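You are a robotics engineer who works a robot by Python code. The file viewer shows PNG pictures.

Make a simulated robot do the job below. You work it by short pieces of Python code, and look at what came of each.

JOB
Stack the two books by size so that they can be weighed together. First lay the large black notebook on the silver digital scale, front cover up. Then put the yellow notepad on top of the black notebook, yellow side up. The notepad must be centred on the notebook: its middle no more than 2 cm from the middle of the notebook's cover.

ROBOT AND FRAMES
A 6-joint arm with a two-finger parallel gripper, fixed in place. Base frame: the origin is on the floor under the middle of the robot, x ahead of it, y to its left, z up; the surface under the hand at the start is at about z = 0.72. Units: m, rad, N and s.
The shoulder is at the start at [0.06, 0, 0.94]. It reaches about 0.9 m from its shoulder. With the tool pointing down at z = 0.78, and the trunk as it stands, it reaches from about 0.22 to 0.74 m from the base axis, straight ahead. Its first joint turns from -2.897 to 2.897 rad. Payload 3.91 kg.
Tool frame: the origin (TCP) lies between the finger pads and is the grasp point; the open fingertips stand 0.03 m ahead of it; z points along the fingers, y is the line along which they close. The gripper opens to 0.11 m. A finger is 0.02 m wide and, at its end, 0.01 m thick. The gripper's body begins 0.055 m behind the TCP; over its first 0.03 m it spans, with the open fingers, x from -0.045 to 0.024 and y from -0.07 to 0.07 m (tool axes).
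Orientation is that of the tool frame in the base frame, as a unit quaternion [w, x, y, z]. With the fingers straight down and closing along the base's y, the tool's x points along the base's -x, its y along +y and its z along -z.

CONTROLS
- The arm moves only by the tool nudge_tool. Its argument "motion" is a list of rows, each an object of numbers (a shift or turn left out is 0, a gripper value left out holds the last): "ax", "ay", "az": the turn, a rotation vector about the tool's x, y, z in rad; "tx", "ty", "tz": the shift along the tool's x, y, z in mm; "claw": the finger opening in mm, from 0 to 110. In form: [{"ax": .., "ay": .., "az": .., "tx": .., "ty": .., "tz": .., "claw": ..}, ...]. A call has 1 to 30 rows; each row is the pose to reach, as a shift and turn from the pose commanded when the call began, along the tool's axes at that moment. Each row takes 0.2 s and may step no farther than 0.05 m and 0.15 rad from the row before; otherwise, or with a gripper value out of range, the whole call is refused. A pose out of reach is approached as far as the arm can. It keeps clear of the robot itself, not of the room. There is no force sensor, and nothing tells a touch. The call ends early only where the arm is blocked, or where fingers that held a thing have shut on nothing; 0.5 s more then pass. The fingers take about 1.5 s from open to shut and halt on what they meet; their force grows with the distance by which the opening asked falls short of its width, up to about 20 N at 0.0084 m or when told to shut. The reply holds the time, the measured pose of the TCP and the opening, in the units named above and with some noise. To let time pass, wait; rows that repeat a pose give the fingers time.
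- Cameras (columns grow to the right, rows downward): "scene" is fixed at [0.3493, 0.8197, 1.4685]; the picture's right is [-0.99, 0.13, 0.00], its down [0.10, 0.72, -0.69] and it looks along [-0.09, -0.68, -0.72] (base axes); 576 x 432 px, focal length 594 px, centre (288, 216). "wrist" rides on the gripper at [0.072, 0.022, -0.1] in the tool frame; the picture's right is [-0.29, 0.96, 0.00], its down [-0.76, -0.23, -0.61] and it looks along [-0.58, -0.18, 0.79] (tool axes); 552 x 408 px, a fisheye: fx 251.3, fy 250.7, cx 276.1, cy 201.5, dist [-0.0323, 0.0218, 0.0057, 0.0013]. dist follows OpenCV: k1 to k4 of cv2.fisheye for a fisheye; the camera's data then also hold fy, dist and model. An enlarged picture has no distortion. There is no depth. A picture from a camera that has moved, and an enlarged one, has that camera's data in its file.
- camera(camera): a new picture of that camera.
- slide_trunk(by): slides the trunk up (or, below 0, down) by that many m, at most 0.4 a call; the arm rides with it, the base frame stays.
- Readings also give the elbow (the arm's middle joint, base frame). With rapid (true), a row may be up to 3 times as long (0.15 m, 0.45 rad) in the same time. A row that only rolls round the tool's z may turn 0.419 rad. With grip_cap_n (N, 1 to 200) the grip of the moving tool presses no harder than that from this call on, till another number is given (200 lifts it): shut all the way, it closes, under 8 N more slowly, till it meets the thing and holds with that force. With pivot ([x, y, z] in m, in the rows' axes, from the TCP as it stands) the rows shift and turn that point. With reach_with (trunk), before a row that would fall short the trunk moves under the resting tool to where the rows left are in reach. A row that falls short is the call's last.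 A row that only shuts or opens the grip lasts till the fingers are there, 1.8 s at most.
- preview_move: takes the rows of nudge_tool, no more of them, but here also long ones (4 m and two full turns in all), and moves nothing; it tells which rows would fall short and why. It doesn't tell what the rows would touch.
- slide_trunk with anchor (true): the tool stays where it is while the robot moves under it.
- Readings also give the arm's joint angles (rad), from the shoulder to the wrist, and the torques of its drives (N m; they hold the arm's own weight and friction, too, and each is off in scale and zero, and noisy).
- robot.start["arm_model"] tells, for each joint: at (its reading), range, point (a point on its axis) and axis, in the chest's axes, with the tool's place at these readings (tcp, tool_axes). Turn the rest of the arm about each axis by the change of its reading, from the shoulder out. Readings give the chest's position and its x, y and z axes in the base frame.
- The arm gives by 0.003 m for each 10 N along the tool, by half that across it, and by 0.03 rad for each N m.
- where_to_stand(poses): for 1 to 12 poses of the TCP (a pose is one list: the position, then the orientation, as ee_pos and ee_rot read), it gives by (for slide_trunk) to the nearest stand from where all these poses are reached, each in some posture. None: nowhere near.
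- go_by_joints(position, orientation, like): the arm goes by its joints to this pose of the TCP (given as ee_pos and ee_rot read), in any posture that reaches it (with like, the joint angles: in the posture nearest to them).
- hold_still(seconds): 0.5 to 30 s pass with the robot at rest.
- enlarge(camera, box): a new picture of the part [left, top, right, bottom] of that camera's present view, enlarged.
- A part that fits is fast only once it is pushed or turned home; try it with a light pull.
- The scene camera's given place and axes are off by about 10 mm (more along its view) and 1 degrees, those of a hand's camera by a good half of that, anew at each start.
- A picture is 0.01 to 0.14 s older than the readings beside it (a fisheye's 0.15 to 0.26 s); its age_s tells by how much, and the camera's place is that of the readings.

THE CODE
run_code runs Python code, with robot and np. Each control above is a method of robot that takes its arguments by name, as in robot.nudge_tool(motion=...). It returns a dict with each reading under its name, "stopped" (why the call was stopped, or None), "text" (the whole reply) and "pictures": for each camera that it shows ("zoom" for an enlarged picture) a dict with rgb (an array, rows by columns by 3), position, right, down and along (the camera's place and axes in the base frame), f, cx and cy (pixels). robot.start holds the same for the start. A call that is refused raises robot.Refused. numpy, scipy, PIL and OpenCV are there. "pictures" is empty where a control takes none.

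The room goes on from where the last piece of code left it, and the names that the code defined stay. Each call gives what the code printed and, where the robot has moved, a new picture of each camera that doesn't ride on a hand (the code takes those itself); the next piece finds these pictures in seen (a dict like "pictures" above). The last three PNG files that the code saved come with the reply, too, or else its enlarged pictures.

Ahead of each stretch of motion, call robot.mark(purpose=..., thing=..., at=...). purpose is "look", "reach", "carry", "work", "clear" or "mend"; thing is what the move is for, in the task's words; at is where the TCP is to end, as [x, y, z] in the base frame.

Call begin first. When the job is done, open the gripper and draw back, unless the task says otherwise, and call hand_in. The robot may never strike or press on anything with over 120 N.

Request:
begin()

```text
The code runs in /workdir/runs/start0.
time: 0.0
ee_pos: [0.5119, 0.1835, 0.9309]
ee_rot: [0.0, 0.0, 1.0, -0.001]
gripper_width: 0.1099
joint angles: [-0.386, 0.576, 0.0, 1.286, 0.0, 1.279, 0.386]
joint torques: [0.2, -15.75, 0.24, -6.44, 0.02, -0.06, 0.0]
elbow: [0.2206, 0.0648, 1.2608]
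trunk travel left (down, up): [-0.38, 0.21]
chest position: [0.0016, 0.0003, 0.9385]
chest axes: [[1.0, 0.0, -0.0007], [0.0, 1.0, -0.0009], [0.0007, 0.0009, 1.0]]
at 0 s; pictures: scene
```

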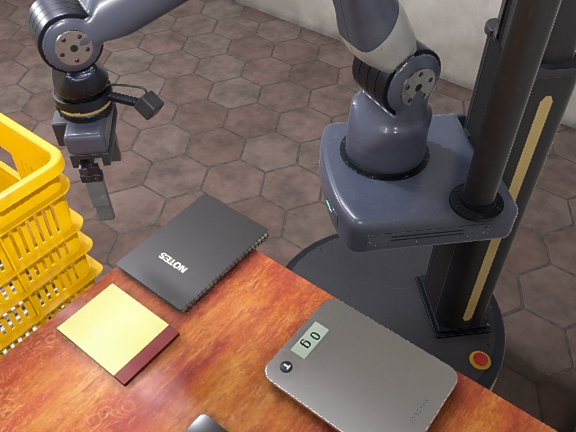

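```python
from PIL import Image
print(robot.start.keys())
print(robot.start['arm_model'])
print(robot.start['text'])
for k,p in robot.start['pictures'].items(): print(k,{a:b for a,b in p.items() if a!='rgb'})
w=robot.camera(camera='wrist'); 
W0=w['pictures']['wrist'];print({a:b for a,b in W0.items() if a!='rgb'})
Image.fromarray(W0['rgb']).resize((1104,816),Image.LANCZOS).save('w0.png')
z=robot.enlarge(camera='scene',box=[40,170,300,400]); Z1=z['pictures']['zoom'];print({a:b for a,b in Z1.items() if a!='rgb'},Z1['rgb'].shape)
Image.fromarray(Z1['rgb']).save('z1.png')
z=robot.enlarge(camera='scene',box=[240,260,480,432]); Z2=z['pictures']['zoom']
Image.fromarray(Z2['rgb']).save('z2.png')
```

```text
dict_keys(['stopped', 'text', 'time', 'ee_pos', 'ee_rot', 'gripper_width', 'joint angles', 'joint torques', 'elbow', 'trunk travel left (down, up)', 'chest position', 'chest axes', 'pictures', 'arm_model'])
{'at': [-0.38607, 0.57578, 0.0, 1.28683, 0.0, 1.2788, 0.38607], 'range': [[-2.86234, 2.86234], [-1.46608, 2.05949], [0.0, 0.0], [0.03491, 2.6529], [-2.86234, 2.86234], [-2.00713, 2.00713], [-3.00197, 3.00197]], 'point': [[0.0594, -0.0007, -0.1654], [0.0593, -0.0008, 0.0002], [0.1143, 0.0215, 0.0919], [0.2194, 0.0641, 0.322], [0.3068, 0.0996, 0.2624], [0.5096, 0.1821, 0.1969], [0.5096, 0.1821, 0.1269]], 'axis': [[0.0007, 0.0009, -1.0], [-0.3765, 0.9264, 0.0005], [0.0, 0.0, 0.0], [-0.3765, 0.9264, 0.0005], [0.8874, 0.3609, -0.2869], [-0.3766, 0.9264, 0.0005], [0.0008, 0.0009, -1.0]], 'slides': [False, False, False, False, False, False, False], 'tcp': [0.5098, 0.1823, -0.0081], 'tool_axes': [[-1.0, 0.0, -0.0008], [0.0, 1.0, 0.0009], [0.0008, 0.0009, -1.0]]}
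time: 0.0
ee_pos: [0.5119, 0.1835, 0.9309]
ee_rot: [0.0, 0.0, 1.0, -0.001]
gripper_width: 0.1099
joint angles: [-0.386, 0.576, 0.0, 1.286, 0.0, 1.279, 0.386]
joint torques: [0.2, -15.75, 0.24, -6.44, 0.02, -0.06, 0.0]
elbow: [0.2206, 0.0648, 1.2608]
trunk travel left (down, up): [-0.38, 0.21]
chest position: [0.0016, 0.0003, 0.9385]
chest axes: [[1.0, 0.0, -0.0007], [0.0, 1.0, -0.0009], [0.0007, 0.0009, 1.0]]
scene {'position': array([0.3493, 0.8197, 1.4685]), 'right': array([-0.9912,  0.1323,  0.    ]), 'down': array([ 0.0957,  0.7169, -0.6905]), 'along': array([-0.0913, -0.6845, -0.7233]), 'f': 593.5, 'cx': 288.0, 'cy': 216.0, 'age_s': 0.08}
wrist {'position': array([0.4396, 0.2053, 1.0318]), 'right': array([ 0.2903,  0.957 , -0.0018]), 'down': array([ 0.7603, -0.2294,  0.6077]), 'along': array([ 0.5811, -0.1778, -0.7942]), 'f': 251.3, 'cx': 276.1, 'cy': 201.5, 'fy': 250.7, 'dist': array([-0.0323,  0.0218,  0.0057,  0.0013]), 'model': 'fisheye', 'age_s': 0.207}
{'position': array([0.4396, 0.2053, 1.0318]), 'right': array([ 0.2903,  0.957 , -0.0018]), 'down': array([ 0.7603, -0.2294,  0.6077]), 'along': array([ 0.5811, -0.1778, -0.7942]), 'f': 251.3, 'cx': 276.1, 'cy': 201.5, 'fy': 250.7, 'dist': array([-0.0323,  0.0218,  0.0057,  0.0013]), 'model': 'fisheye', 'age_s': 0.207}
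{'position': array([0.3493, 0.8197, 1.4685]), 'right': array([-0.9912,  0.1323,  0.    ]), 'down': array([ 0.0957,  0.7169, -0.6905]), 'along': array([-0.0913, -0.6845, -0.7233]), 'f': 1114.7, 'cx': 509.6, 'cy': 86.4, 'age_s': 0.08} (432, 576, 3)
at 0 s; pictures: w0.png, z1.png, z2.png
```

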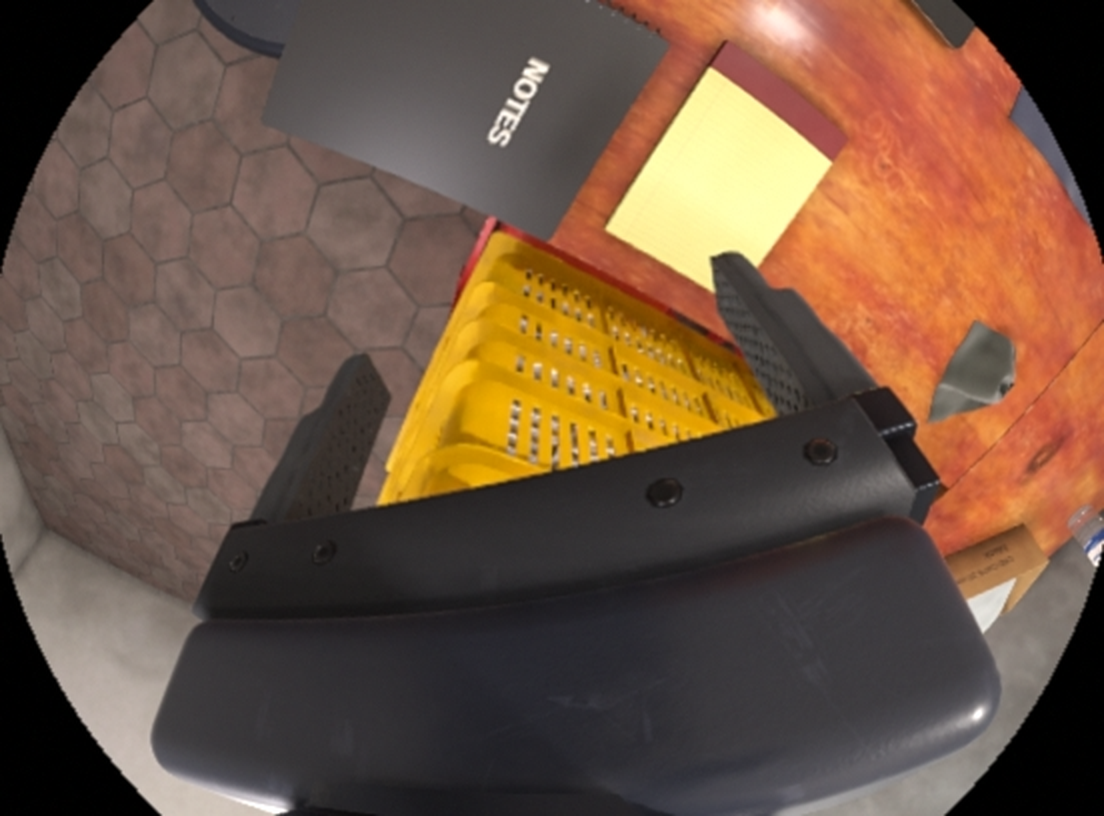

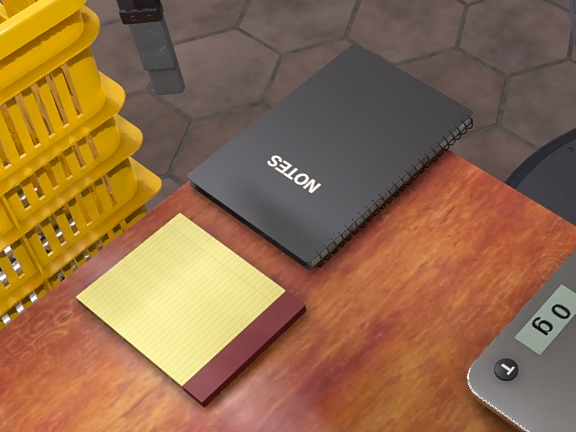

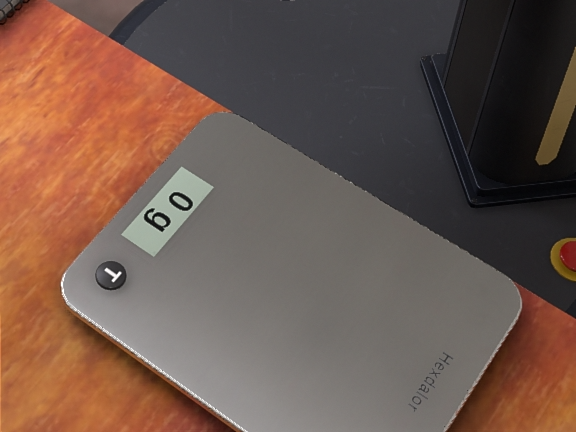

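```python
S0=robot.start['pictures']['scene']
def zoom(cam,box,name,sc=2):
    z=robot.enlarge(camera=cam,box=box)['pictures']['zoom']
    im=Image.fromarray(z['rgb']); im=im.resize((im.width*sc,im.height*sc),Image.LANCZOS); im.save(name)
    print(name,z['rgb'].shape,{a:b for a,b in z.items() if a!='rgb'})
    return z
ZA=zoom('scene',[105,185,281,317],'za.png')
ZB=zoom('scene',[40,272,200,392],'zb.png')
ZC=zoom('scene',[0,100,288,432],'zc.png')
```

```text
za.png (432, 576, 3) {'position': array([0.3493, 0.8197, 1.4685]), 'right': array([-0.9912,  0.1323,  0.    ]), 'down': array([ 0.0957,  0.7169, -0.6905]), 'along': array([-0.0913, -0.6845, -0.7233]), 'f': 1942.2, 'cx': 598.9, 'cy': 101.5, 'age_s': 0.08}
zb.png (432, 576, 3) {'position': array([0.3493, 0.8197, 1.4685]), 'right': array([-0.9912,  0.1323,  0.    ]), 'down': array([ 0.0957,  0.7169, -0.6905]), 'along': array([-0.0913, -0.6845, -0.7233]), 'f': 2136.4, 'cx': 892.8, 'cy': -201.6, 'age_s': 0.08}
zc.png (432, 576, 3) {'position': array([0.3493, 0.8197, 1.4685]), 'right': array([-0.9912,  0.1323,  0.    ]), 'down': array([ 0.0957,  0.7169, -0.6905]), 'along': array([-0.0913, -0.6845, -0.7233]), 'f': 772.2, 'cx': 374.7, 'cy': 150.9, 'age_s': 0.08}
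at 0 s; pictures: za.png, zb.png, zc.png
```

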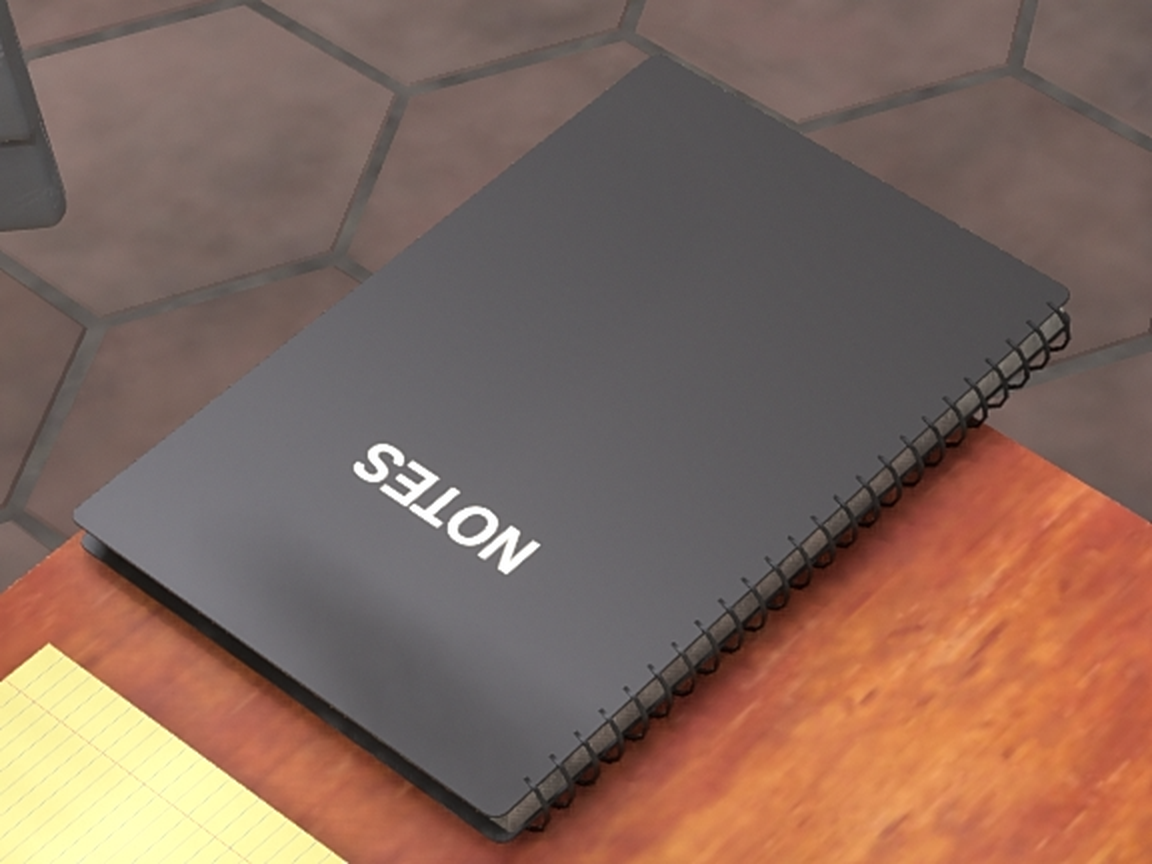

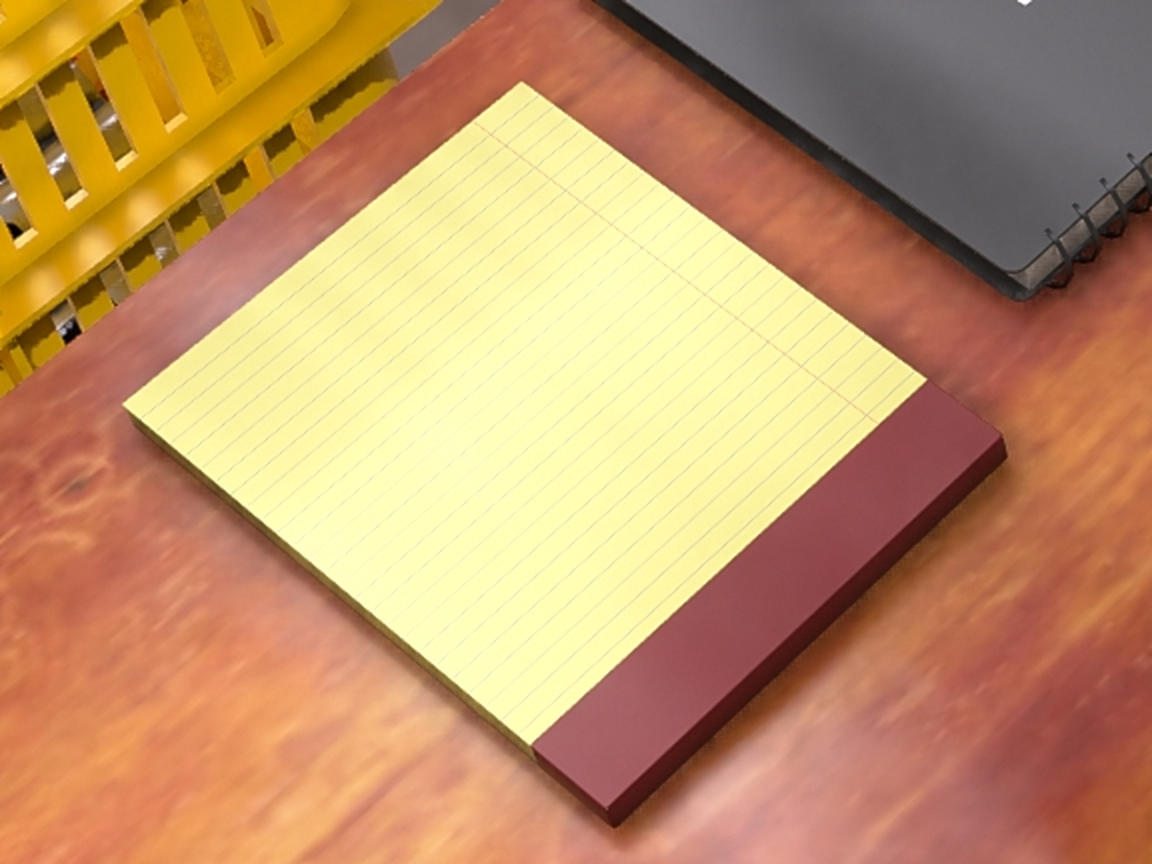

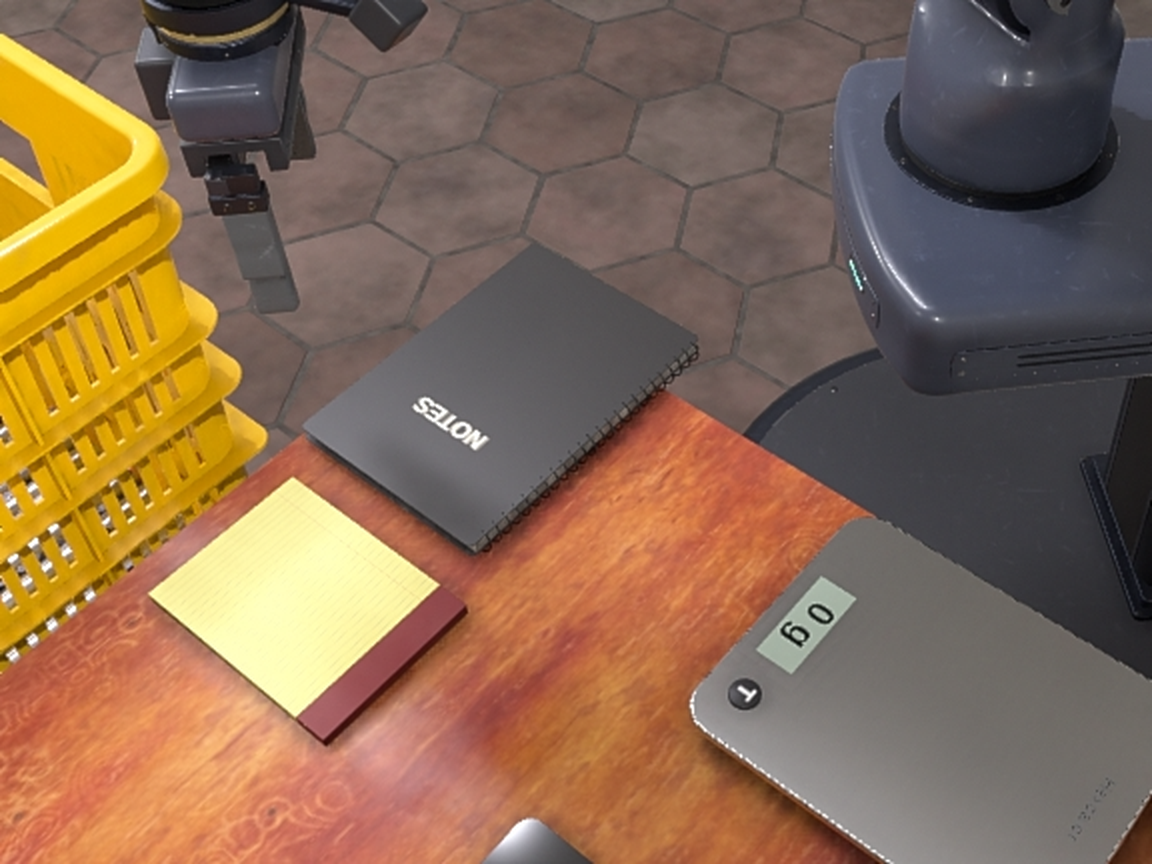

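```python
import cv2
np.set_printoptions(precision=4,suppress=True,linewidth=150)
def ray(P,u,v):
    if P.get('model')=='fisheye':
        K=np.array([[P['f'],0,P['cx']],[0,P['fy'],P['cy']],[0,0,1]])
        x,y=cv2.fisheye.undistortPoints(np.array([[[u,v]]],float),K,np.array(P['dist']))[0,0]
    else:
        x=(u-P['cx'])/P['f'];y=(v-P['cy'])/P['f']
    d=x*np.array(P['right'])+y*np.array(P['down'])+np.array(P['along'])
    return np.array(P['position']),d/np.linalg.norm(d)
def onz(P,u,v,z,sc=1):
    o,d=ray(P,u/sc,v/sc); return o+d*(z-o[2])/d[2]
def proj(P,X):
    d=np.array(X)-P['position']; c=np.array([d@P['right'],d@P['down'],d@P['along']])
    if P.get('model')=='fisheye':
        r=np.hypot(c[0],c[1]);th=np.arctan2(r,c[2]);k=P['dist']
        td=th*(1+k[0]*th**2+k[1]*th**4+k[2]*th**6+k[3]*th**8)
        return np.array([P['f']*td*c[0]/r+P['cx'],P['fy']*td*c[1]/r+P['cy']])
    return np.array([P['f']*c[0]/c[2]+P['cx'],P['f']*c[1]/c[2]+P['cy']])
def tri(rays):
    A=np.zeros((3,3));b=np.zeros(3)
    for o,d in rays:
        M=np.eye(3)-np.outer(d,d);A+=M;b+=M@o
    X=np.linalg.solve(A,b)
    return X,[np.linalg.norm(np.cross(X-o,d)) for o,d in rays]
nb=[(68,520),(657,50),(1078,293),(497,822)]
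NB=np.array([onz(ZA,*p,0.732,2) for p in nb]);print(NB,np.linalg.norm(NB-np.roll(NB,1,0),axis=1))
pd=[(521,81),(1002,436),(609,811),(122,404)]
PD=np.array([onz(ZB,*p,0.73,2) for p in pd]);print(PD,np.linalg.norm(PD-np.roll(PD,1,0),axis=1))
print('edge A',onz(ZA,987,425,.72,2),onz(ZA,1150,523,.72,2),onz(S0,572,432,.72))
print('edge B',onz(ZB,503,0,.72,2),onz(ZB,0,396,.72,2))
print('scale',[onz(Z2,*p,.74) for p in [(220,103),(530,290),(52,293),(111,275)]])
WA=zoom('wrist',[280,0,440,150],'wa.png')
WB=zoom('wrist',[110,0,350,150],'wb.png')
```

```text
[[0.5428 0.192  0.732 ]
 [0.3947 0.0461 0.732 ]
 [0.291  0.1503 0.732 ]
 [0.4401 0.2946 0.732 ]] [0.1451 0.2079 0.147  0.2075]
[[0.5455 0.2278 0.73  ]
 [0.4433 0.3314 0.73  ]
 [0.517  0.4043 0.73  ]
 [0.6198 0.3002 0.73  ]] [0.1037 0.1455 0.1037 0.1463]
edge A [0.3179 0.1812 0.72  ] [0.281  0.2181 0.72  ] [-0.0583  0.543   0.72  ]
edge B [0.5537 0.1964 0.72  ] [0.6486 0.2879 0.72  ]
scale [array([0.2139, 0.3018, 0.74  ]), array([0.064 , 0.4525, 0.74  ]), array([0.3318, 0.4187, 0.74  ]), array([0.2973, 0.4119, 0.74  ])]
wa.png (552, 552, 3) {'position': array([0.4396, 0.2053, 1.0318]), 'right': array([ 0.2903,  0.957 , -0.0018]), 'down': array([ 0.7603, -0.2294,  0.6077]), 'along': array([ 0.5811, -0.1778, -0.7942]), 'f': 501.0, 'cx': 5.4, 'cy': 656.5, 'age_s': 0.207}
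wb.png (552, 552, 3) {'position': array([0.4396, 0.2053, 1.0318]), 'right': array([ 0.2903,  0.957 , -0.0018]), 'down': array([ 0.7603, -0.2294,  0.6077]), 'along': array([ 0.5811, -0.1778, -0.7942]), 'f': 371.3, 'cx': 402.6, 'cy': 560.0, 'age_s': 0.207}
at 0 s; pictures: wa.png, wb.png
```

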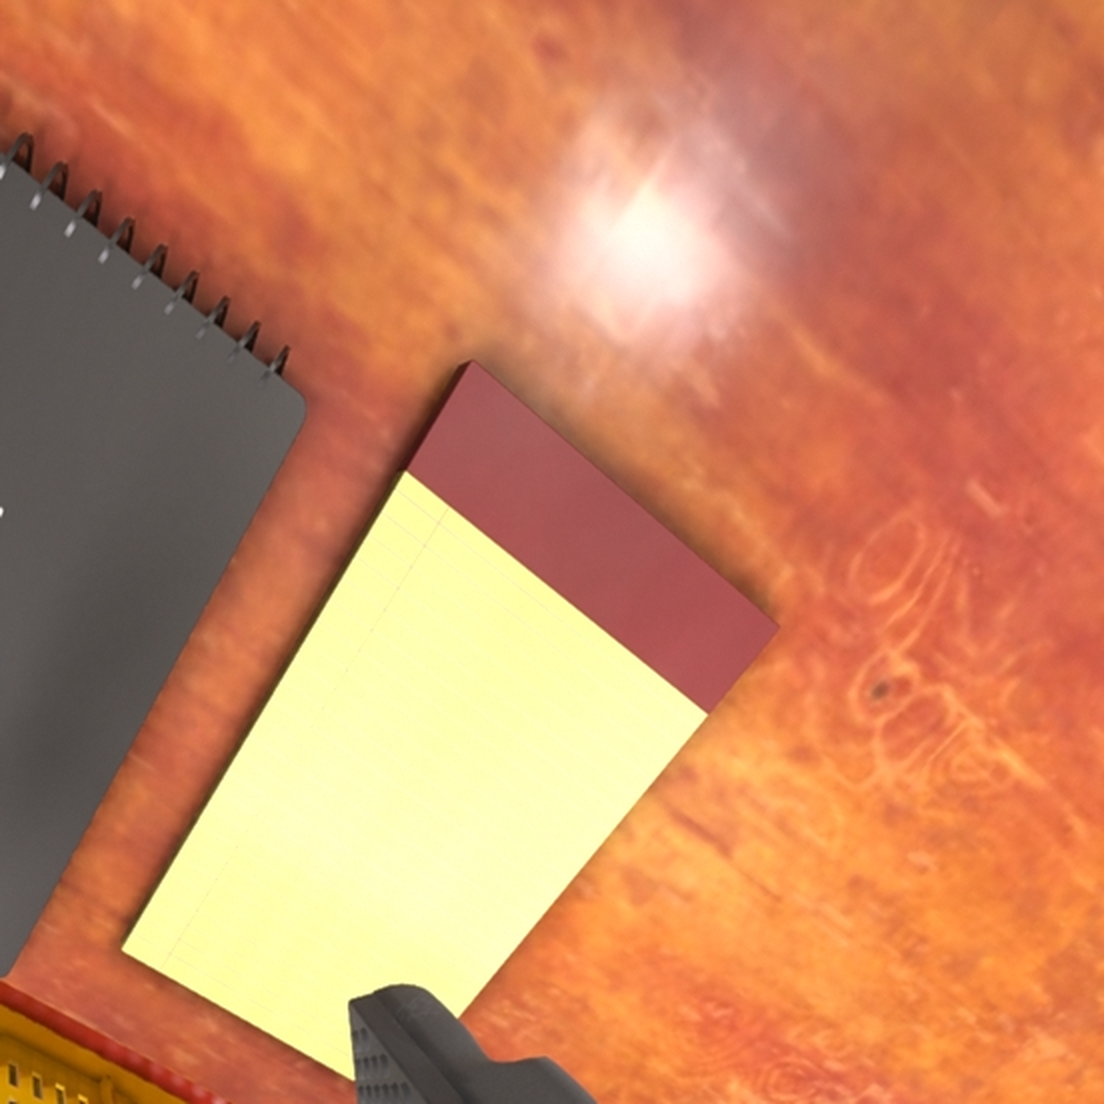

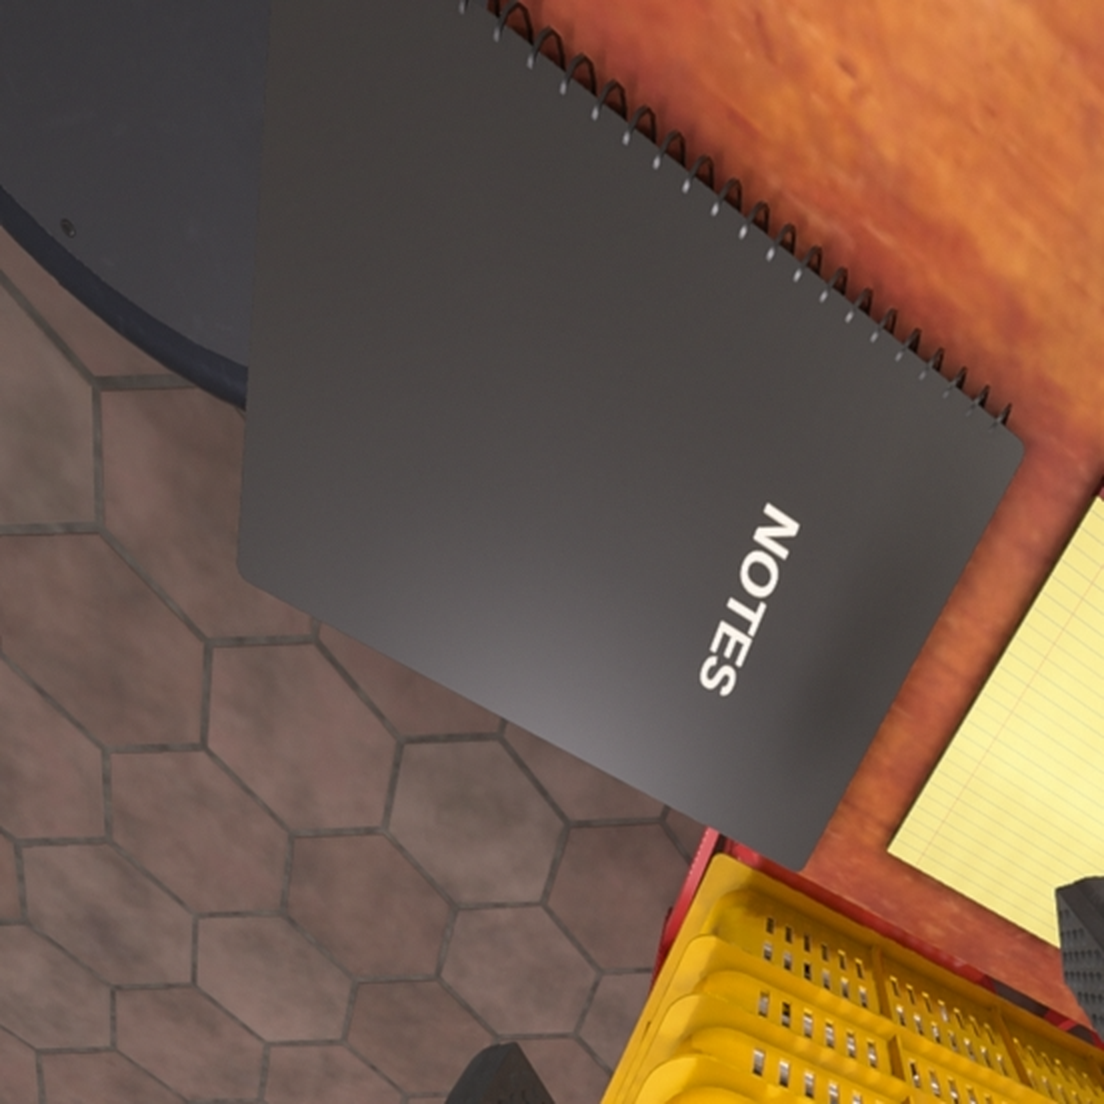

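```python
def R2(P,p,sc=2): return ray(P,p[0]/sc,p[1]/sc)
pairs={'pd0':((ZB,(521,81)),(WA,(121,949))),'pd1':((ZB,(1002,436)),(WA,(473,359))),'pd2':((ZB,(609,811)),(WA,(780,627))),
'pdb1':((ZB,(927,379)),(WA,(405,470))),'pdb2':((ZB,(533,746)),(WA,(707,715))),
'nb0':((ZA,(68,520)),(WB,(802,874))),'nb1':((ZA,(657,50)),(WB,(237,578))),'nb3':((ZA,(497,822)),(WB,(1029,443))),
'N':((ZA,(540,542)),(WB,(768,503)))}
T={}
for k,v in pairs.items():
    T[k],e=tri([R2(*a) for a in v]);print(k,T[k],np.array(e))
for a,b in [('pd0','pd1'),('pd1','pd2'),('pdb1','pdb2'),('nb0','nb1'),('nb0','nb3')]: print(a,b,np.linalg.norm(T[a]-T[b]))
for z in (.72,.73,.74):
    print(z)
    for k,v in pairs.items(): print(k,onz(v[0][0],*v[0][1],z,2),onz(v[1][0],*v[1][1],z,2))
ZD=zoom('scene',[40,110,168,230],'zd.png')
ZE=zoom('scene',[250,330,386,432],'ze.png')
ZF=zoom('scene',[290,90,576,304],'zf.png')
```

```text
pd0 [0.55   0.2086 0.7053] [0.002 0.002]
pd1 [0.4416 0.3184 0.7111] [0.0041 0.0041]
pd2 [0.5179 0.3944 0.7116] [0.0033 0.0033]
pdb1 [0.4572 0.3022 0.7104] [0.0039 0.0039]
pdb2 [0.5337 0.3783 0.7113] [0.0029 0.0029]
nb0 [0.5482 0.1705 0.7062] [0.0013 0.0013]
nb1 [0.3922 0.011  0.7026] [0.0053 0.0053]
nb3 [0.4381 0.2813 0.7141] [0.0043 0.0043]
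N [0.4274 0.1974 0.7129] [0.0039 0.0039]
pd0 pd1 0.15443376035747003
pd1 pd2 0.10763918782883612
pdb1 pdb2 0.10795431784632319
nb0 nb1 0.2231578014064892
nb0 nb3 0.15640092644744963
0.72
pd0 [0.5481 0.2198 0.72  ] [0.5431 0.2086 0.72  ]
pd1 [0.4445 0.3248 0.72  ] [0.4376 0.3147 0.72  ]
pd2 [0.5193 0.3987 0.72  ] [0.5125 0.389  0.72  ]
pdb1 [0.4598 0.3089 0.72  ] [0.4529 0.2988 0.72  ]
pdb2 [0.5346 0.3829 0.72  ] [0.5282 0.3733 0.72  ]
nb0 [0.5459 0.1818 0.72  ] [0.5423 0.1721 0.72  ]
nb1 [0.3955 0.0335 0.72  ] [0.3902 0.018  0.72  ]
nb3 [0.4416 0.2861 0.72  ] [0.4339 0.2792 0.72  ]
N [0.4304 0.2042 0.72  ] [0.424  0.1969 0.72  ]
0.73
pd0 [0.5455 0.2278 0.73  ] [0.5397 0.2085 0.73  ]
pd1 [0.4433 0.3314 0.73  ] [0.4377 0.3112 0.73  ]
pd2 [0.517  0.4043 0.73  ] [0.5102 0.3831 0.73  ]
pdb1 [0.4583 0.3157 0.73  ] [0.4525 0.2958 0.73  ]
pdb2 [0.5321 0.3887 0.73  ] [0.5253 0.3679 0.73  ]
nb0 [0.5433 0.1903 0.73  ] [0.539  0.1732 0.73  ]
nb1 [0.3948 0.044  0.73  ] [0.3918 0.024  0.73  ]
nb3 [0.4404 0.2932 0.73  ] [0.4341 0.2768 0.73  ]
N [0.4293 0.2124 0.73  ] [0.4245 0.1971 0.73  ]
0.74
pd0 [0.5428 0.2358 0.74  ] [0.5364 0.2084 0.74  ]
pd1 [0.442 0.338 0.74 ] [0.4377 0.3077 0.74  ]
pd2 [0.5148 0.4099 0.74  ] [0.5079 0.3772 0.74  ]
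pdb1 [0.4568 0.3226 0.74  ] [0.452  0.2928 0.74  ]
pdb2 [0.5296 0.3946 0.74  ] [0.5225 0.3625 0.74  ]
nb0 [0.5407 0.1988 0.74  ] [0.5357 0.1742 0.74  ]
nb1 [0.3942 0.0545 0.74  ] [0.3934 0.03   0.74  ]
nb3 [0.4391 0.3003 0.74  ] [0.4343 0.2745 0.74  ]
N [0.4282 0.2206 0.74  ] [0.425  0.1974 0.74  ]
zd.png (432, 576, 3) {'position': array([0.3493, 0.8197, 1.4685]), 'right': array([-0.9912,  0.1323,  0.    ]), 'down': array([ 0.0957,  0.7169, -0.6905]), 'along': array([-0.0913, -0.6845, -0.7233]), 'f': 2136.4, 'cx': 950.4, 'cy': 381.6, 'age_s': 0.08}
ze.png (432, 576, 3) {'position': array([0.3493, 0.8197, 1.4685]), 'right': array([-0.9912,  0.1323,  0.    ]), 'down': array([ 0.0957,  0.7169, -0.6905]), 'along': array([-0.0913, -0.6845, -0.7233]), 'f': 2513.5, 'cx': 160.9, 'cy': -482.8, 'age_s': 0.08}
zf.png (432, 576, 3) {'position': array([0.3493, 0.8197, 1.4685]), 'right': array([-0.9912,  0.1323,  0.    ]), 'down': array([ 0.0957,  0.7169, -0.6905]), 'along': array([-0.0913, -0.6845, -0.7233]), 'f': 1195.2, 'cx': -4.0, 'cy': 254.3, 'age_s': 0.08}
at 0 s; pictures: zd.png, ze.png, zf.png
```

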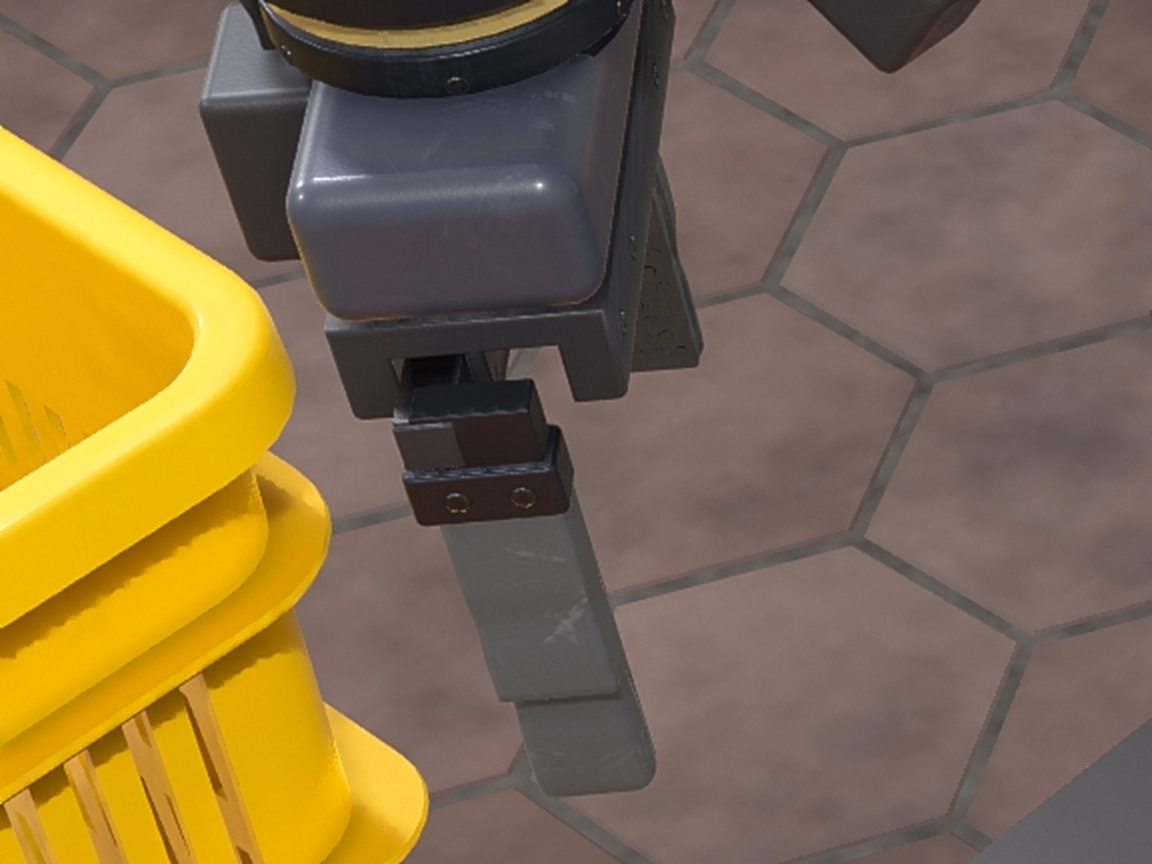

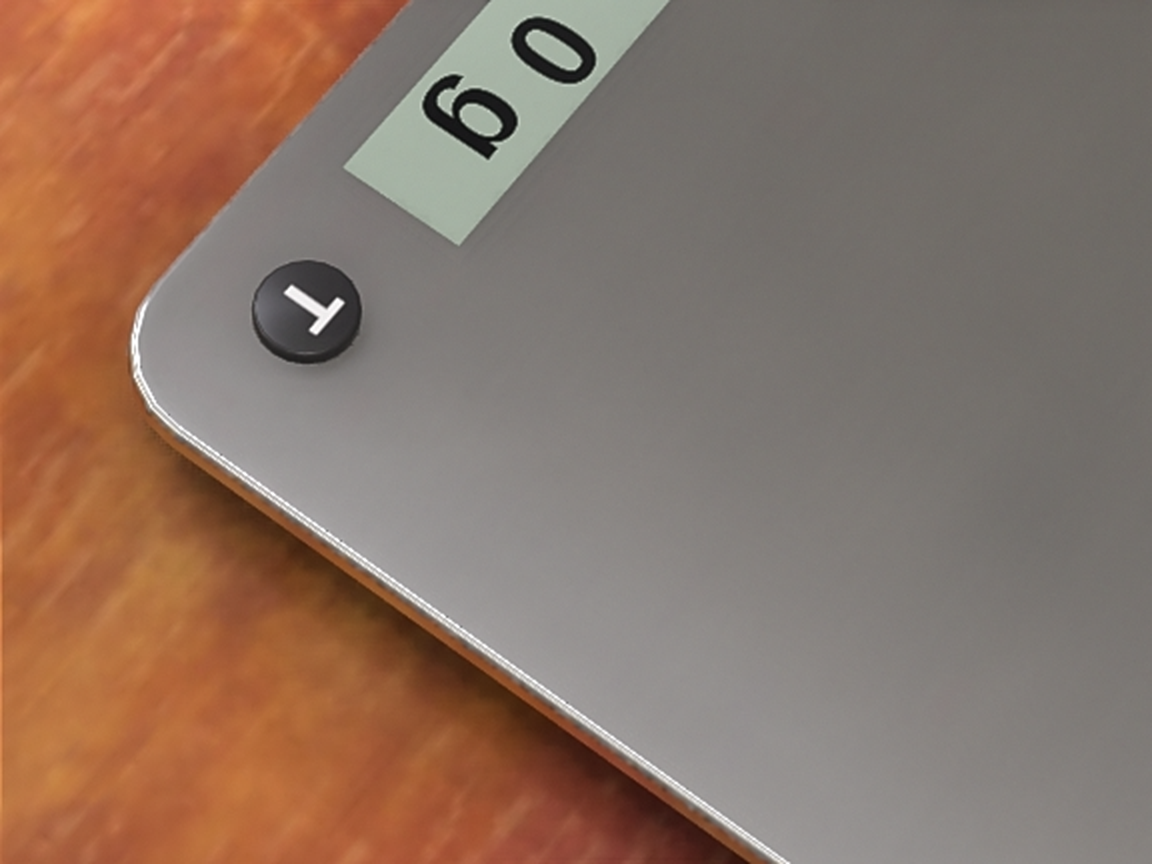

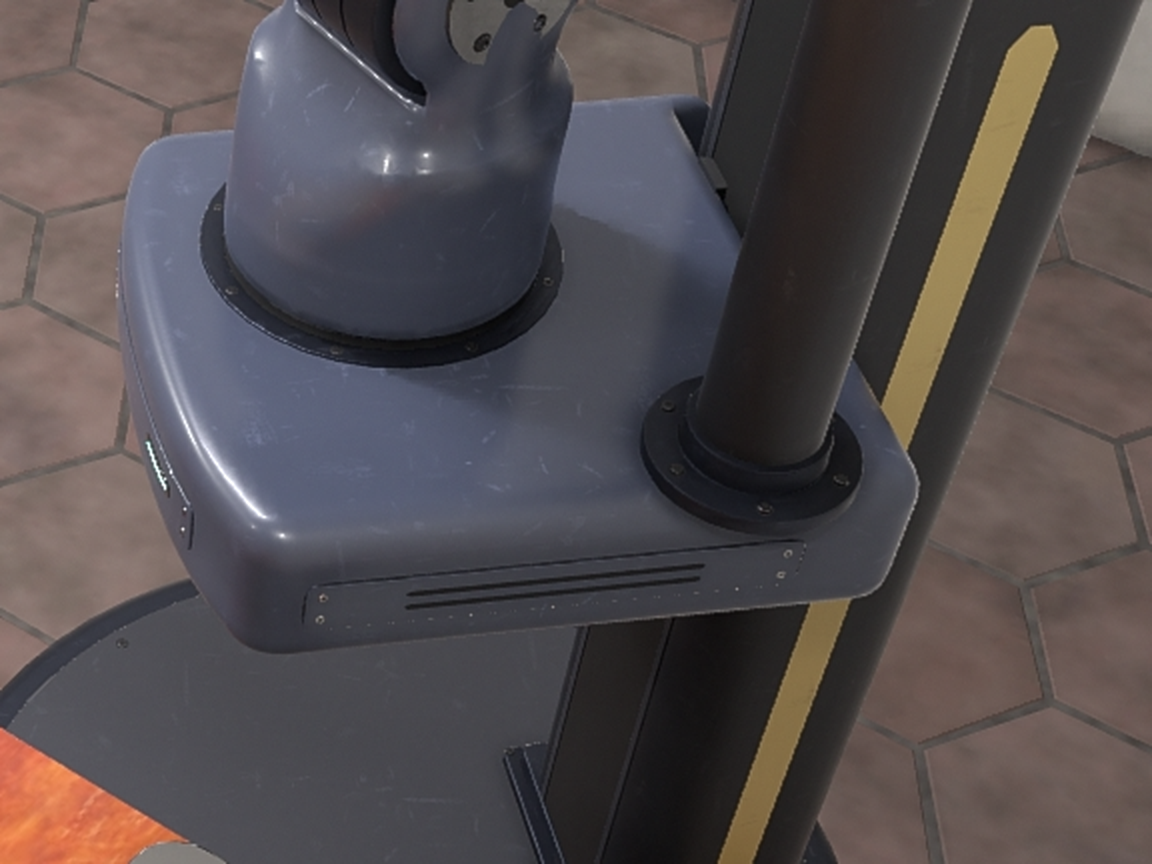

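```python
from scipy.spatial.transform import Rotation as Rot, Slerp
from scipy.optimize import least_squares
AM=robot.start['arm_model']
def q2R(q): return Rot.from_quat([q[1],q[2],q[3],q[0]]).as_matrix()
def R2q(R):
    q=Rot.from_matrix(R).as_quat(); return [float(q[3]),float(q[0]),float(q[1]),float(q[2])]
CH0=np.array(robot.start['chest position'])
def fk(q,dz=0):
    R=np.eye(3);t=np.zeros(3);pts=[]
    for i in range(7):
        p=np.array(AM['point'][i]);a=np.array(AM['axis'][i])
        pts.append(R@p+t)
        if i==2: continue
        Ri=Rot.from_rotvec(a/np.linalg.norm(a)*(q[i]-AM['at'][i])).as_matrix()
        t=R@(p-Ri@p)+t;R=R@Ri
    o=CH0+[0,0,dz]
    return R@np.array(AM['tcp'])+t+o,R@np.array(AM['tool_axes']).T,np.array(pts)+o
idx=[0,1,3,4,5,6];RG=np.array(AM['range'])[idx]
def ik(p,R,q0,dz=0):
    def full(x):
        q=np.zeros(7);q[idx]=x;return q
    def f(x):
        P,Q,_=fk(full(x),dz);return np.r_[P-p,0.3*Rot.from_matrix(R.T@Q).as_rotvec()]
    s=least_squares(f,np.clip(np.array(q0)[idx],RG[:,0]+1e-4,RG[:,1]-1e-4),bounds=(RG[:,0],RG[:,1]))
    return full(s.x),np.linalg.norm(s.fun)
TH=np.radians(44.4);U=np.array([np.cos(TH),np.sin(TH),0]);V=np.array([-np.sin(TH),np.cos(TH),0]);Z=np.array([0,0,1.])
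def uv(u,v,z): return u*U+v*V+z*Z
def touv(p): p=np.array(p);return np.stack([p@U,p@V,p@Z],-1)
def side(phi,pitch=0):
    a=TH+np.radians(phi);b=np.radians(pitch)
    h=np.array([np.cos(a),np.sin(a),0]);z=h*np.cos(b)-Z*np.sin(b);x=np.cross(Z,h);y=np.cross(z,x)
    return np.c_[x,y,z]
def pose(p,R): return [float(a) for a in p]+R2q(R)
for phi in (0,10,20,30):
    vg=-0.17-0.1*np.tan(np.radians(phi));R=side(phi)
    g=uv(0.315,vg,0.726)
    ps=[pose(g-0.05*R[:,2],R),pose(g,R)]
    print(phi,robot.where_to_stand(poses=ps)['text'])
    for dz in (-0.2,-0.3,-0.38):
        q,e=ik(g-0.05*R[:,2],R,[0,-.3,2.3,0.5,-0.6,1],dz);print('  ',dz,q,round(e,4),fk(q,dz)[2][[3,5]].ravel())
for phi in (0,-10,-20,10,20):
    vg=0.195-0.1*np.tan(np.radians(phi));R=side(phi)
    g=uv(0.325,vg,0.75)
    ps=[pose(g-0.05*R[:,2],R),pose(g,R)]
    print('place',phi,robot.where_to_stand(poses=ps)['text'])
```

```text
0 by: 0.2
Traceback (most recent call last):
  File "code5", line 41, in <module>
    q,e=ik(g-0.05*R[:,2],R,[0,-.3,2.3,0.5,-0.6,1],dz);print('  ',dz,q,round(e,4),fk(q,dz)[2][[3,5]].ravel())
        ~~^^^^^^^^^^^^^^^^^^^^^^^^^^^^^^^^^^^^^^^^^^^
  File "code5", line 25, in ik
    s=least_squares(f,np.clip(np.array(q0)[idx],RG[:,0]+1e-4,RG[:,1]-1e-4),bounds=(RG[:,0],RG[:,1]))
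                              ~~~~~~~~~~~~^^^^^
IndexError: index 6 is out of bounds for axis 0 with size 6
at 0 s; pictures: scene
```

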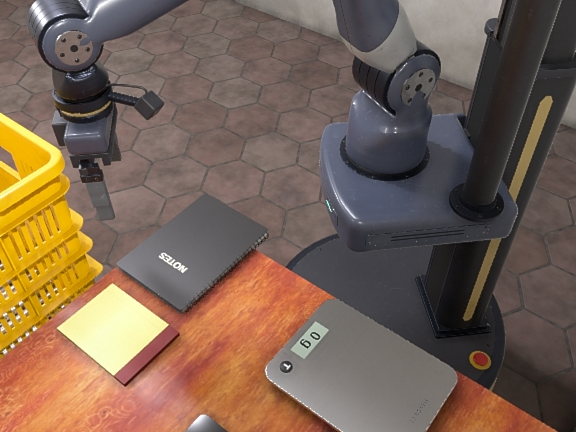

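```python
def allik(p,R,dz):
    out=[]
    for q0 in ([0,-.3,0,2.3,0.5,-0.6,1],[0,1,0,2.0,-2.5,1.5,-1],[0,1.,0,2.0,2.5,1.5,1],[0,1,0,2,-0.5,-1.5,-1],[-1.5,1,0,2,0.5,-1.5,-1],[-1.5,1,0,2,-0.5,-1.5,1],[-1.5,1,0,2,2,1.5,1],[-1.5,1,0,2,-2,1.5,-1]):
        q,e=ik(p,R,q0,dz)
        if e<1e-3 and not any(np.abs(q-o).max()<.05 for o in out): out.append(q)
    return out
for name,u0,v0,z0,phis in (('pick',0.315,-0.17,0.726,(0,10,20,30)),('place',0.325,0.195,0.75,(0,-10,-20,10,20))):
  for phi in phis:
    vg=v0-0.1*np.tan(np.radians(phi));R=side(phi)
    g=uv(u0,vg,z0)
    ps=[pose(g-0.05*R[:,2],R),pose(g,R)]
    print(name,phi,robot.where_to_stand(poses=ps)['text'])
    for dz in (0.2,0,-0.2,-0.35):
        for q in allik(g-0.05*R[:,2],R,dz): print('  ',dz,q.round(2),fk(q,dz)[2][[3,5]].ravel().round(3))
```

```text
pick 0 by: 0.2
   0 [ 0.67  1.58  0.    2.25 -1.47 -1.65  0.89] [ 0.347 -0.226  0.967  0.162 -0.079  0.726]
   0 [ 0.66  1.58  0.    2.25  1.67  1.65 -2.25] [ 0.347 -0.225  0.967  0.162 -0.079  0.726]
   -0.2 [ 0.66  0.58  0.    2.61 -1.44 -1.58  1.53] [ 0.197 -0.108  1.06   0.162 -0.079  0.726]
   -0.2 [ 0.66  0.58  0.    2.61  1.7   1.58 -1.62] [ 0.197 -0.108  1.06   0.162 -0.079  0.726]
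   -0.35 [ 0.66 -0.33  0.    2.44 -1.5  -1.46  2.6 ] [-0.054  0.089  0.924  0.162 -0.079  0.726]
   -0.35 [ 0.66 -0.33  0.    2.44  1.64  1.46 -0.54] [-0.054  0.088  0.924  0.162 -0.079  0.726]
pick 10 by: -0.1
   0.2 [ 0.69  1.97  0.    1.57 -1.63 -1.54  1.18] [ 0.329 -0.221  1.025  0.208 -0.121  0.726]
   0.2 [ 0.69  1.97  0.    1.57  1.51  1.54 -1.96] [ 0.329 -0.221  1.024  0.208 -0.121  0.726]
   0 [ 0.69  1.43  0.    2.14 -1.63 -1.54  1.15] [ 0.336 -0.227  1.02   0.208 -0.121  0.726]
   0 [ 0.69  1.43  0.    2.14  1.51  1.54 -2.  ] [ 0.336 -0.227  1.019  0.208 -0.121  0.726]
   -0.2 [ 0.69  0.56  0.    2.43 -1.64 -1.58  1.72] [ 0.191 -0.108  1.063  0.208 -0.121  0.726]
   -0.2 [ 0.69  0.56  0.    2.43  1.51  1.58 -1.42] [ 0.191 -0.108  1.063  0.208 -0.121  0.726]
   -0.35 [ 0.69 -0.09  0.    2.29 -1.61 -1.62  2.51] [ 0.011  0.04   0.948  0.208 -0.121  0.726]
   -0.35 [ 0.69 -0.09  0.    2.29  1.53  1.62 -0.63] [ 0.011  0.039  0.948  0.208 -0.121  0.726]
pick 20 by: 0.0
   0.2 [ 0.67  1.9   0.    1.45 -1.79 -1.52  1.36] [ 0.338 -0.22   1.048  0.259 -0.157  0.726]
   0.2 [ 0.67  1.9   0.    1.45  1.35  1.52 -1.78] [ 0.338 -0.22   1.048  0.259 -0.157  0.726]
   0 [ 0.67  1.34  0.    1.99 -1.79 -1.53  1.38] [ 0.334 -0.217  1.05   0.259 -0.157  0.726]
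   0 [ 0.67  1.35  0.    1.99  1.35  1.53 -1.76] [ 0.334 -0.216  1.049  0.259 -0.157  0.726]
   -0.2 [ 0.67  0.6   0.    2.24 -1.78 -1.63  1.87] [ 0.203 -0.113  1.056  0.259 -0.157  0.726]
   -0.2 [ 0.67  0.6   0.    2.24  1.36  1.63 -1.28] [ 0.203 -0.113  1.056  0.259 -0.157  0.726]
   -0.35 [ 0.67  0.09  0.    2.13 -1.71 -1.74  2.48] [ 0.064 -0.003  0.954  0.259 -0.157  0.726]
   -0.35 [ 0.67  0.09  0.    2.13  1.43  1.74 -0.66] [ 0.064 -0.003  0.954  0.259 -0.157  0.726]
pick 30 by: 0.0
   0.2 [ 0.64  1.87  0.    1.31 -1.93 -1.56  1.54] [ 0.348 -0.212  1.061  0.316 -0.188  0.726]
   0.2 [ 0.64  1.87  0.    1.3   1.21  1.56 -1.6 ] [ 0.348 -0.212  1.061  0.316 -0.188  0.726]
   0 [ 0.63  1.31  0.    1.83 -1.93 -1.57  1.58] [ 0.338 -0.205  1.062  0.316 -0.188  0.726]
   0 [ 0.63  1.31  0.    1.83  1.21  1.57 -1.56] [ 0.338 -0.204  1.062  0.316 -0.188  0.726]
   -0.2 [ 0.63  0.67  0.    2.04 -1.9  -1.72  1.98] [ 0.223 -0.12   1.043  0.316 -0.188  0.726]
   -0.2 [ 0.63  0.67  0.    2.04  1.24  1.72 -1.16] [ 0.223 -0.12   1.043  0.316 -0.188  0.726]
   -0.35 [ 0.63  0.25  0.    1.95 -1.79 -1.86  2.48] [ 0.111 -0.038  0.949  0.316 -0.188  0.726]
   -0.35 [ 0.63  0.26  0.    1.95  1.35  1.86 -0.66] [ 0.111 -0.038  0.948  0.316 -0.188  0.726]
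place 0 by: None
   0.2 [-2.24  1.85  0.    1.56  1.46 -1.6   1.84] [-0.16   0.281  1.066 -0.087  0.188  0.75 ]
   0.2 [-2.23  1.85  0.    1.56 -1.68  1.6  -1.3 ] [-0.16   0.281  1.066 -0.086  0.188  0.75 ]
   0 [-2.23  1.28  0.    2.08  1.46 -1.59  1.78] [-0.149  0.267  1.072 -0.087  0.188  0.75 ]
   0 [-2.23  1.28  0.    2.08 -1.68  1.59 -1.36] [-0.149  0.267  1.072 -0.086  0.188  0.75 ]
   -0.2 [-2.23  0.49  0.    2.28  1.47 -1.53  1.2 ] [-0.029  0.114  1.074 -0.086  0.188  0.75 ]
   -0.2 [-2.23  0.49  0.    2.28 -1.68  1.53 -1.94] [-0.029  0.114  1.074 -0.086  0.188  0.75 ]
   -0.35 [-2.23 -0.    0.    2.13  1.51 -1.47  0.56] [ 0.079 -0.025  0.953 -0.086  0.188  0.75 ]
   -0.35 [-2.23  0.    0.    2.13 -1.63  1.47 -2.58] [ 0.079 -0.024  0.953 -0.087  0.188  0.75 ]
place -10 by: None
   0.2 [-2.25  1.81  0.    1.42  1.64 -1.56  1.66] [-0.164  0.281  1.082 -0.127  0.235  0.75 ]
   0.2 [-2.24  1.81  0.    1.42 -1.5   1.56 -1.48] [-0.164  0.281  1.082 -0.127  0.235  0.75 ]
   0 [-2.24  1.24  0.    1.91  1.64 -1.57  1.58] [-0.148  0.261  1.086 -0.127  0.235  0.75 ]
   0 [-2.24  1.24  0.    1.91 -1.5   1.57 -1.56] [-0.148  0.261  1.086 -0.127  0.235  0.75 ]
   -0.2 [-2.24  0.57  0.    2.09  1.64 -1.6   1.09] [-0.046  0.133  1.061 -0.127  0.235  0.75 ]
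   -0.2 [-2.24  0.57  0.    2.09 -1.51  1.6  -2.05] [-0.046  0.133  1.061 -0.127  0.235  0.75 ]
   -0.35 [-2.24  0.17  0.    1.96  1.61 -1.63  0.56] [ 0.041  0.024  0.953 -0.127  0.235  0.75 ]
   -0.35 [-2.24  0.17  0.    1.96 -1.53  1.63 -2.59] [ 0.041  0.024  0.953 -0.127  0.235  0.75 ]
place -20 by: None
   0.2 [-2.23  1.79  0.    1.25  1.8  -1.59  1.48] [-0.161  0.285  1.087 -0.162  0.287  0.75 ]
   0.2 [-2.23  1.79  0.    1.25 -1.34  1.59 -1.67] [-0.161  0.285  1.087 -0.162  0.287  0.75 ]
   0 [-2.23  1.24  0.    1.73  1.8  -1.61  1.4 ] [-0.144  0.264  1.086 -0.162  0.287  0.75 ]
   0 [-2.23  1.24  0.    1.73 -1.34  1.61 -1.74] [-0.144  0.264  1.086 -0.162  0.287  0.75 ]
   -0.2 [-2.23  0.66  0.    1.88  1.76 -1.7   0.98] [-0.062  0.157  1.045 -0.162  0.287  0.75 ]
   -0.2 [-2.23  0.66  0.    1.88 -1.38  1.7  -2.16] [-0.062  0.157  1.044 -0.162  0.287  0.75 ]
   -0.35 [-2.23  0.32  0.    1.77  1.69 -1.77  0.53] [ 0.007  0.069  0.943 -0.162  0.287  0.75 ]
   -0.35 [-2.23  0.33  0.    1.77 -1.45  1.77 -2.61] [ 0.007  0.069  0.943 -0.162  0.288  0.75 ]
place 10 by: None
   0.2 [-2.18  1.93  0.    1.66  1.26 -1.72  2.  ] [-0.139  0.289  1.04  -0.04   0.147  0.75 ]
   0.2 [-2.17  1.93  0.    1.66 -1.88  1.72 -1.15] [-0.139  0.289  1.04  -0.04   0.147  0.75 ]
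   0 [-2.17  1.37  0.    2.22  1.26 -1.72  1.99] [-0.138  0.288  1.04  -0.04   0.147  0.75 ]
   0 [-2.17  1.37  0.    2.22 -1.89  1.72 -1.15] [-0.138  0.288  1.04  -0.04   0.147  0.75 ]
   -0.2 [-2.17  0.43  0.    2.46  1.23 -1.48  1.33] [-0.009  0.1    1.083 -0.04   0.147  0.75 ]
   -0.2 [-2.17  0.43  0.    2.46 -1.91  1.48 -1.81] [-0.009  0.101  1.083 -0.04   0.147  0.75 ]
   -0.35 [-2.17 -0.19  0.    2.28  1.4  -1.27  0.54] [ 0.117 -0.083  0.94  -0.04   0.147  0.75 ]
   -0.35 [-2.17 -0.19  0.    2.27 -1.75  1.27 -2.6 ] [ 0.117 -0.083  0.94  -0.04   0.147  0.75 ]
place 20 by: None
   0.2 [-2.    2.02  0.    1.74  0.97 -1.95  2.07] [-0.08   0.31   1.007  0.011  0.111  0.75 ]
   0.2 [-1.99  2.02  0.    1.73 -2.17  1.95 -1.07] [-0.079  0.31   1.007  0.011  0.111  0.75 ]
   0 [-1.99  1.52  0.    2.32  1.   -2.    2.15] [-0.088  0.329  0.987  0.011  0.111  0.75 ]
   0 [-1.99  1.52  0.    2.32 -2.14  2.   -1.  ] [-0.088  0.33   0.987  0.011  0.111  0.75 ]
   -0.2 [-1.99  0.39  0.    2.63  0.87 -1.49  1.48] [0.016 0.099 1.087 0.011 0.111 0.75 ]
   -0.2 [-1.99  0.39  0.    2.63 -2.27  1.49 -1.67] [0.016 0.1   1.087 0.011 0.111 0.75 ]
   -0.35 [-1.99 -0.42  0.    2.39  1.25 -0.93  0.51] [ 0.132 -0.161  0.909  0.011  0.111  0.75 ]
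   -0.35 [-1.99 -0.42  0.    2.39 -1.89  0.93 -2.63] [ 0.132 -0.161  0.909  0.011  0.111  0.75 ]
at 0 s; pictures: scene
```

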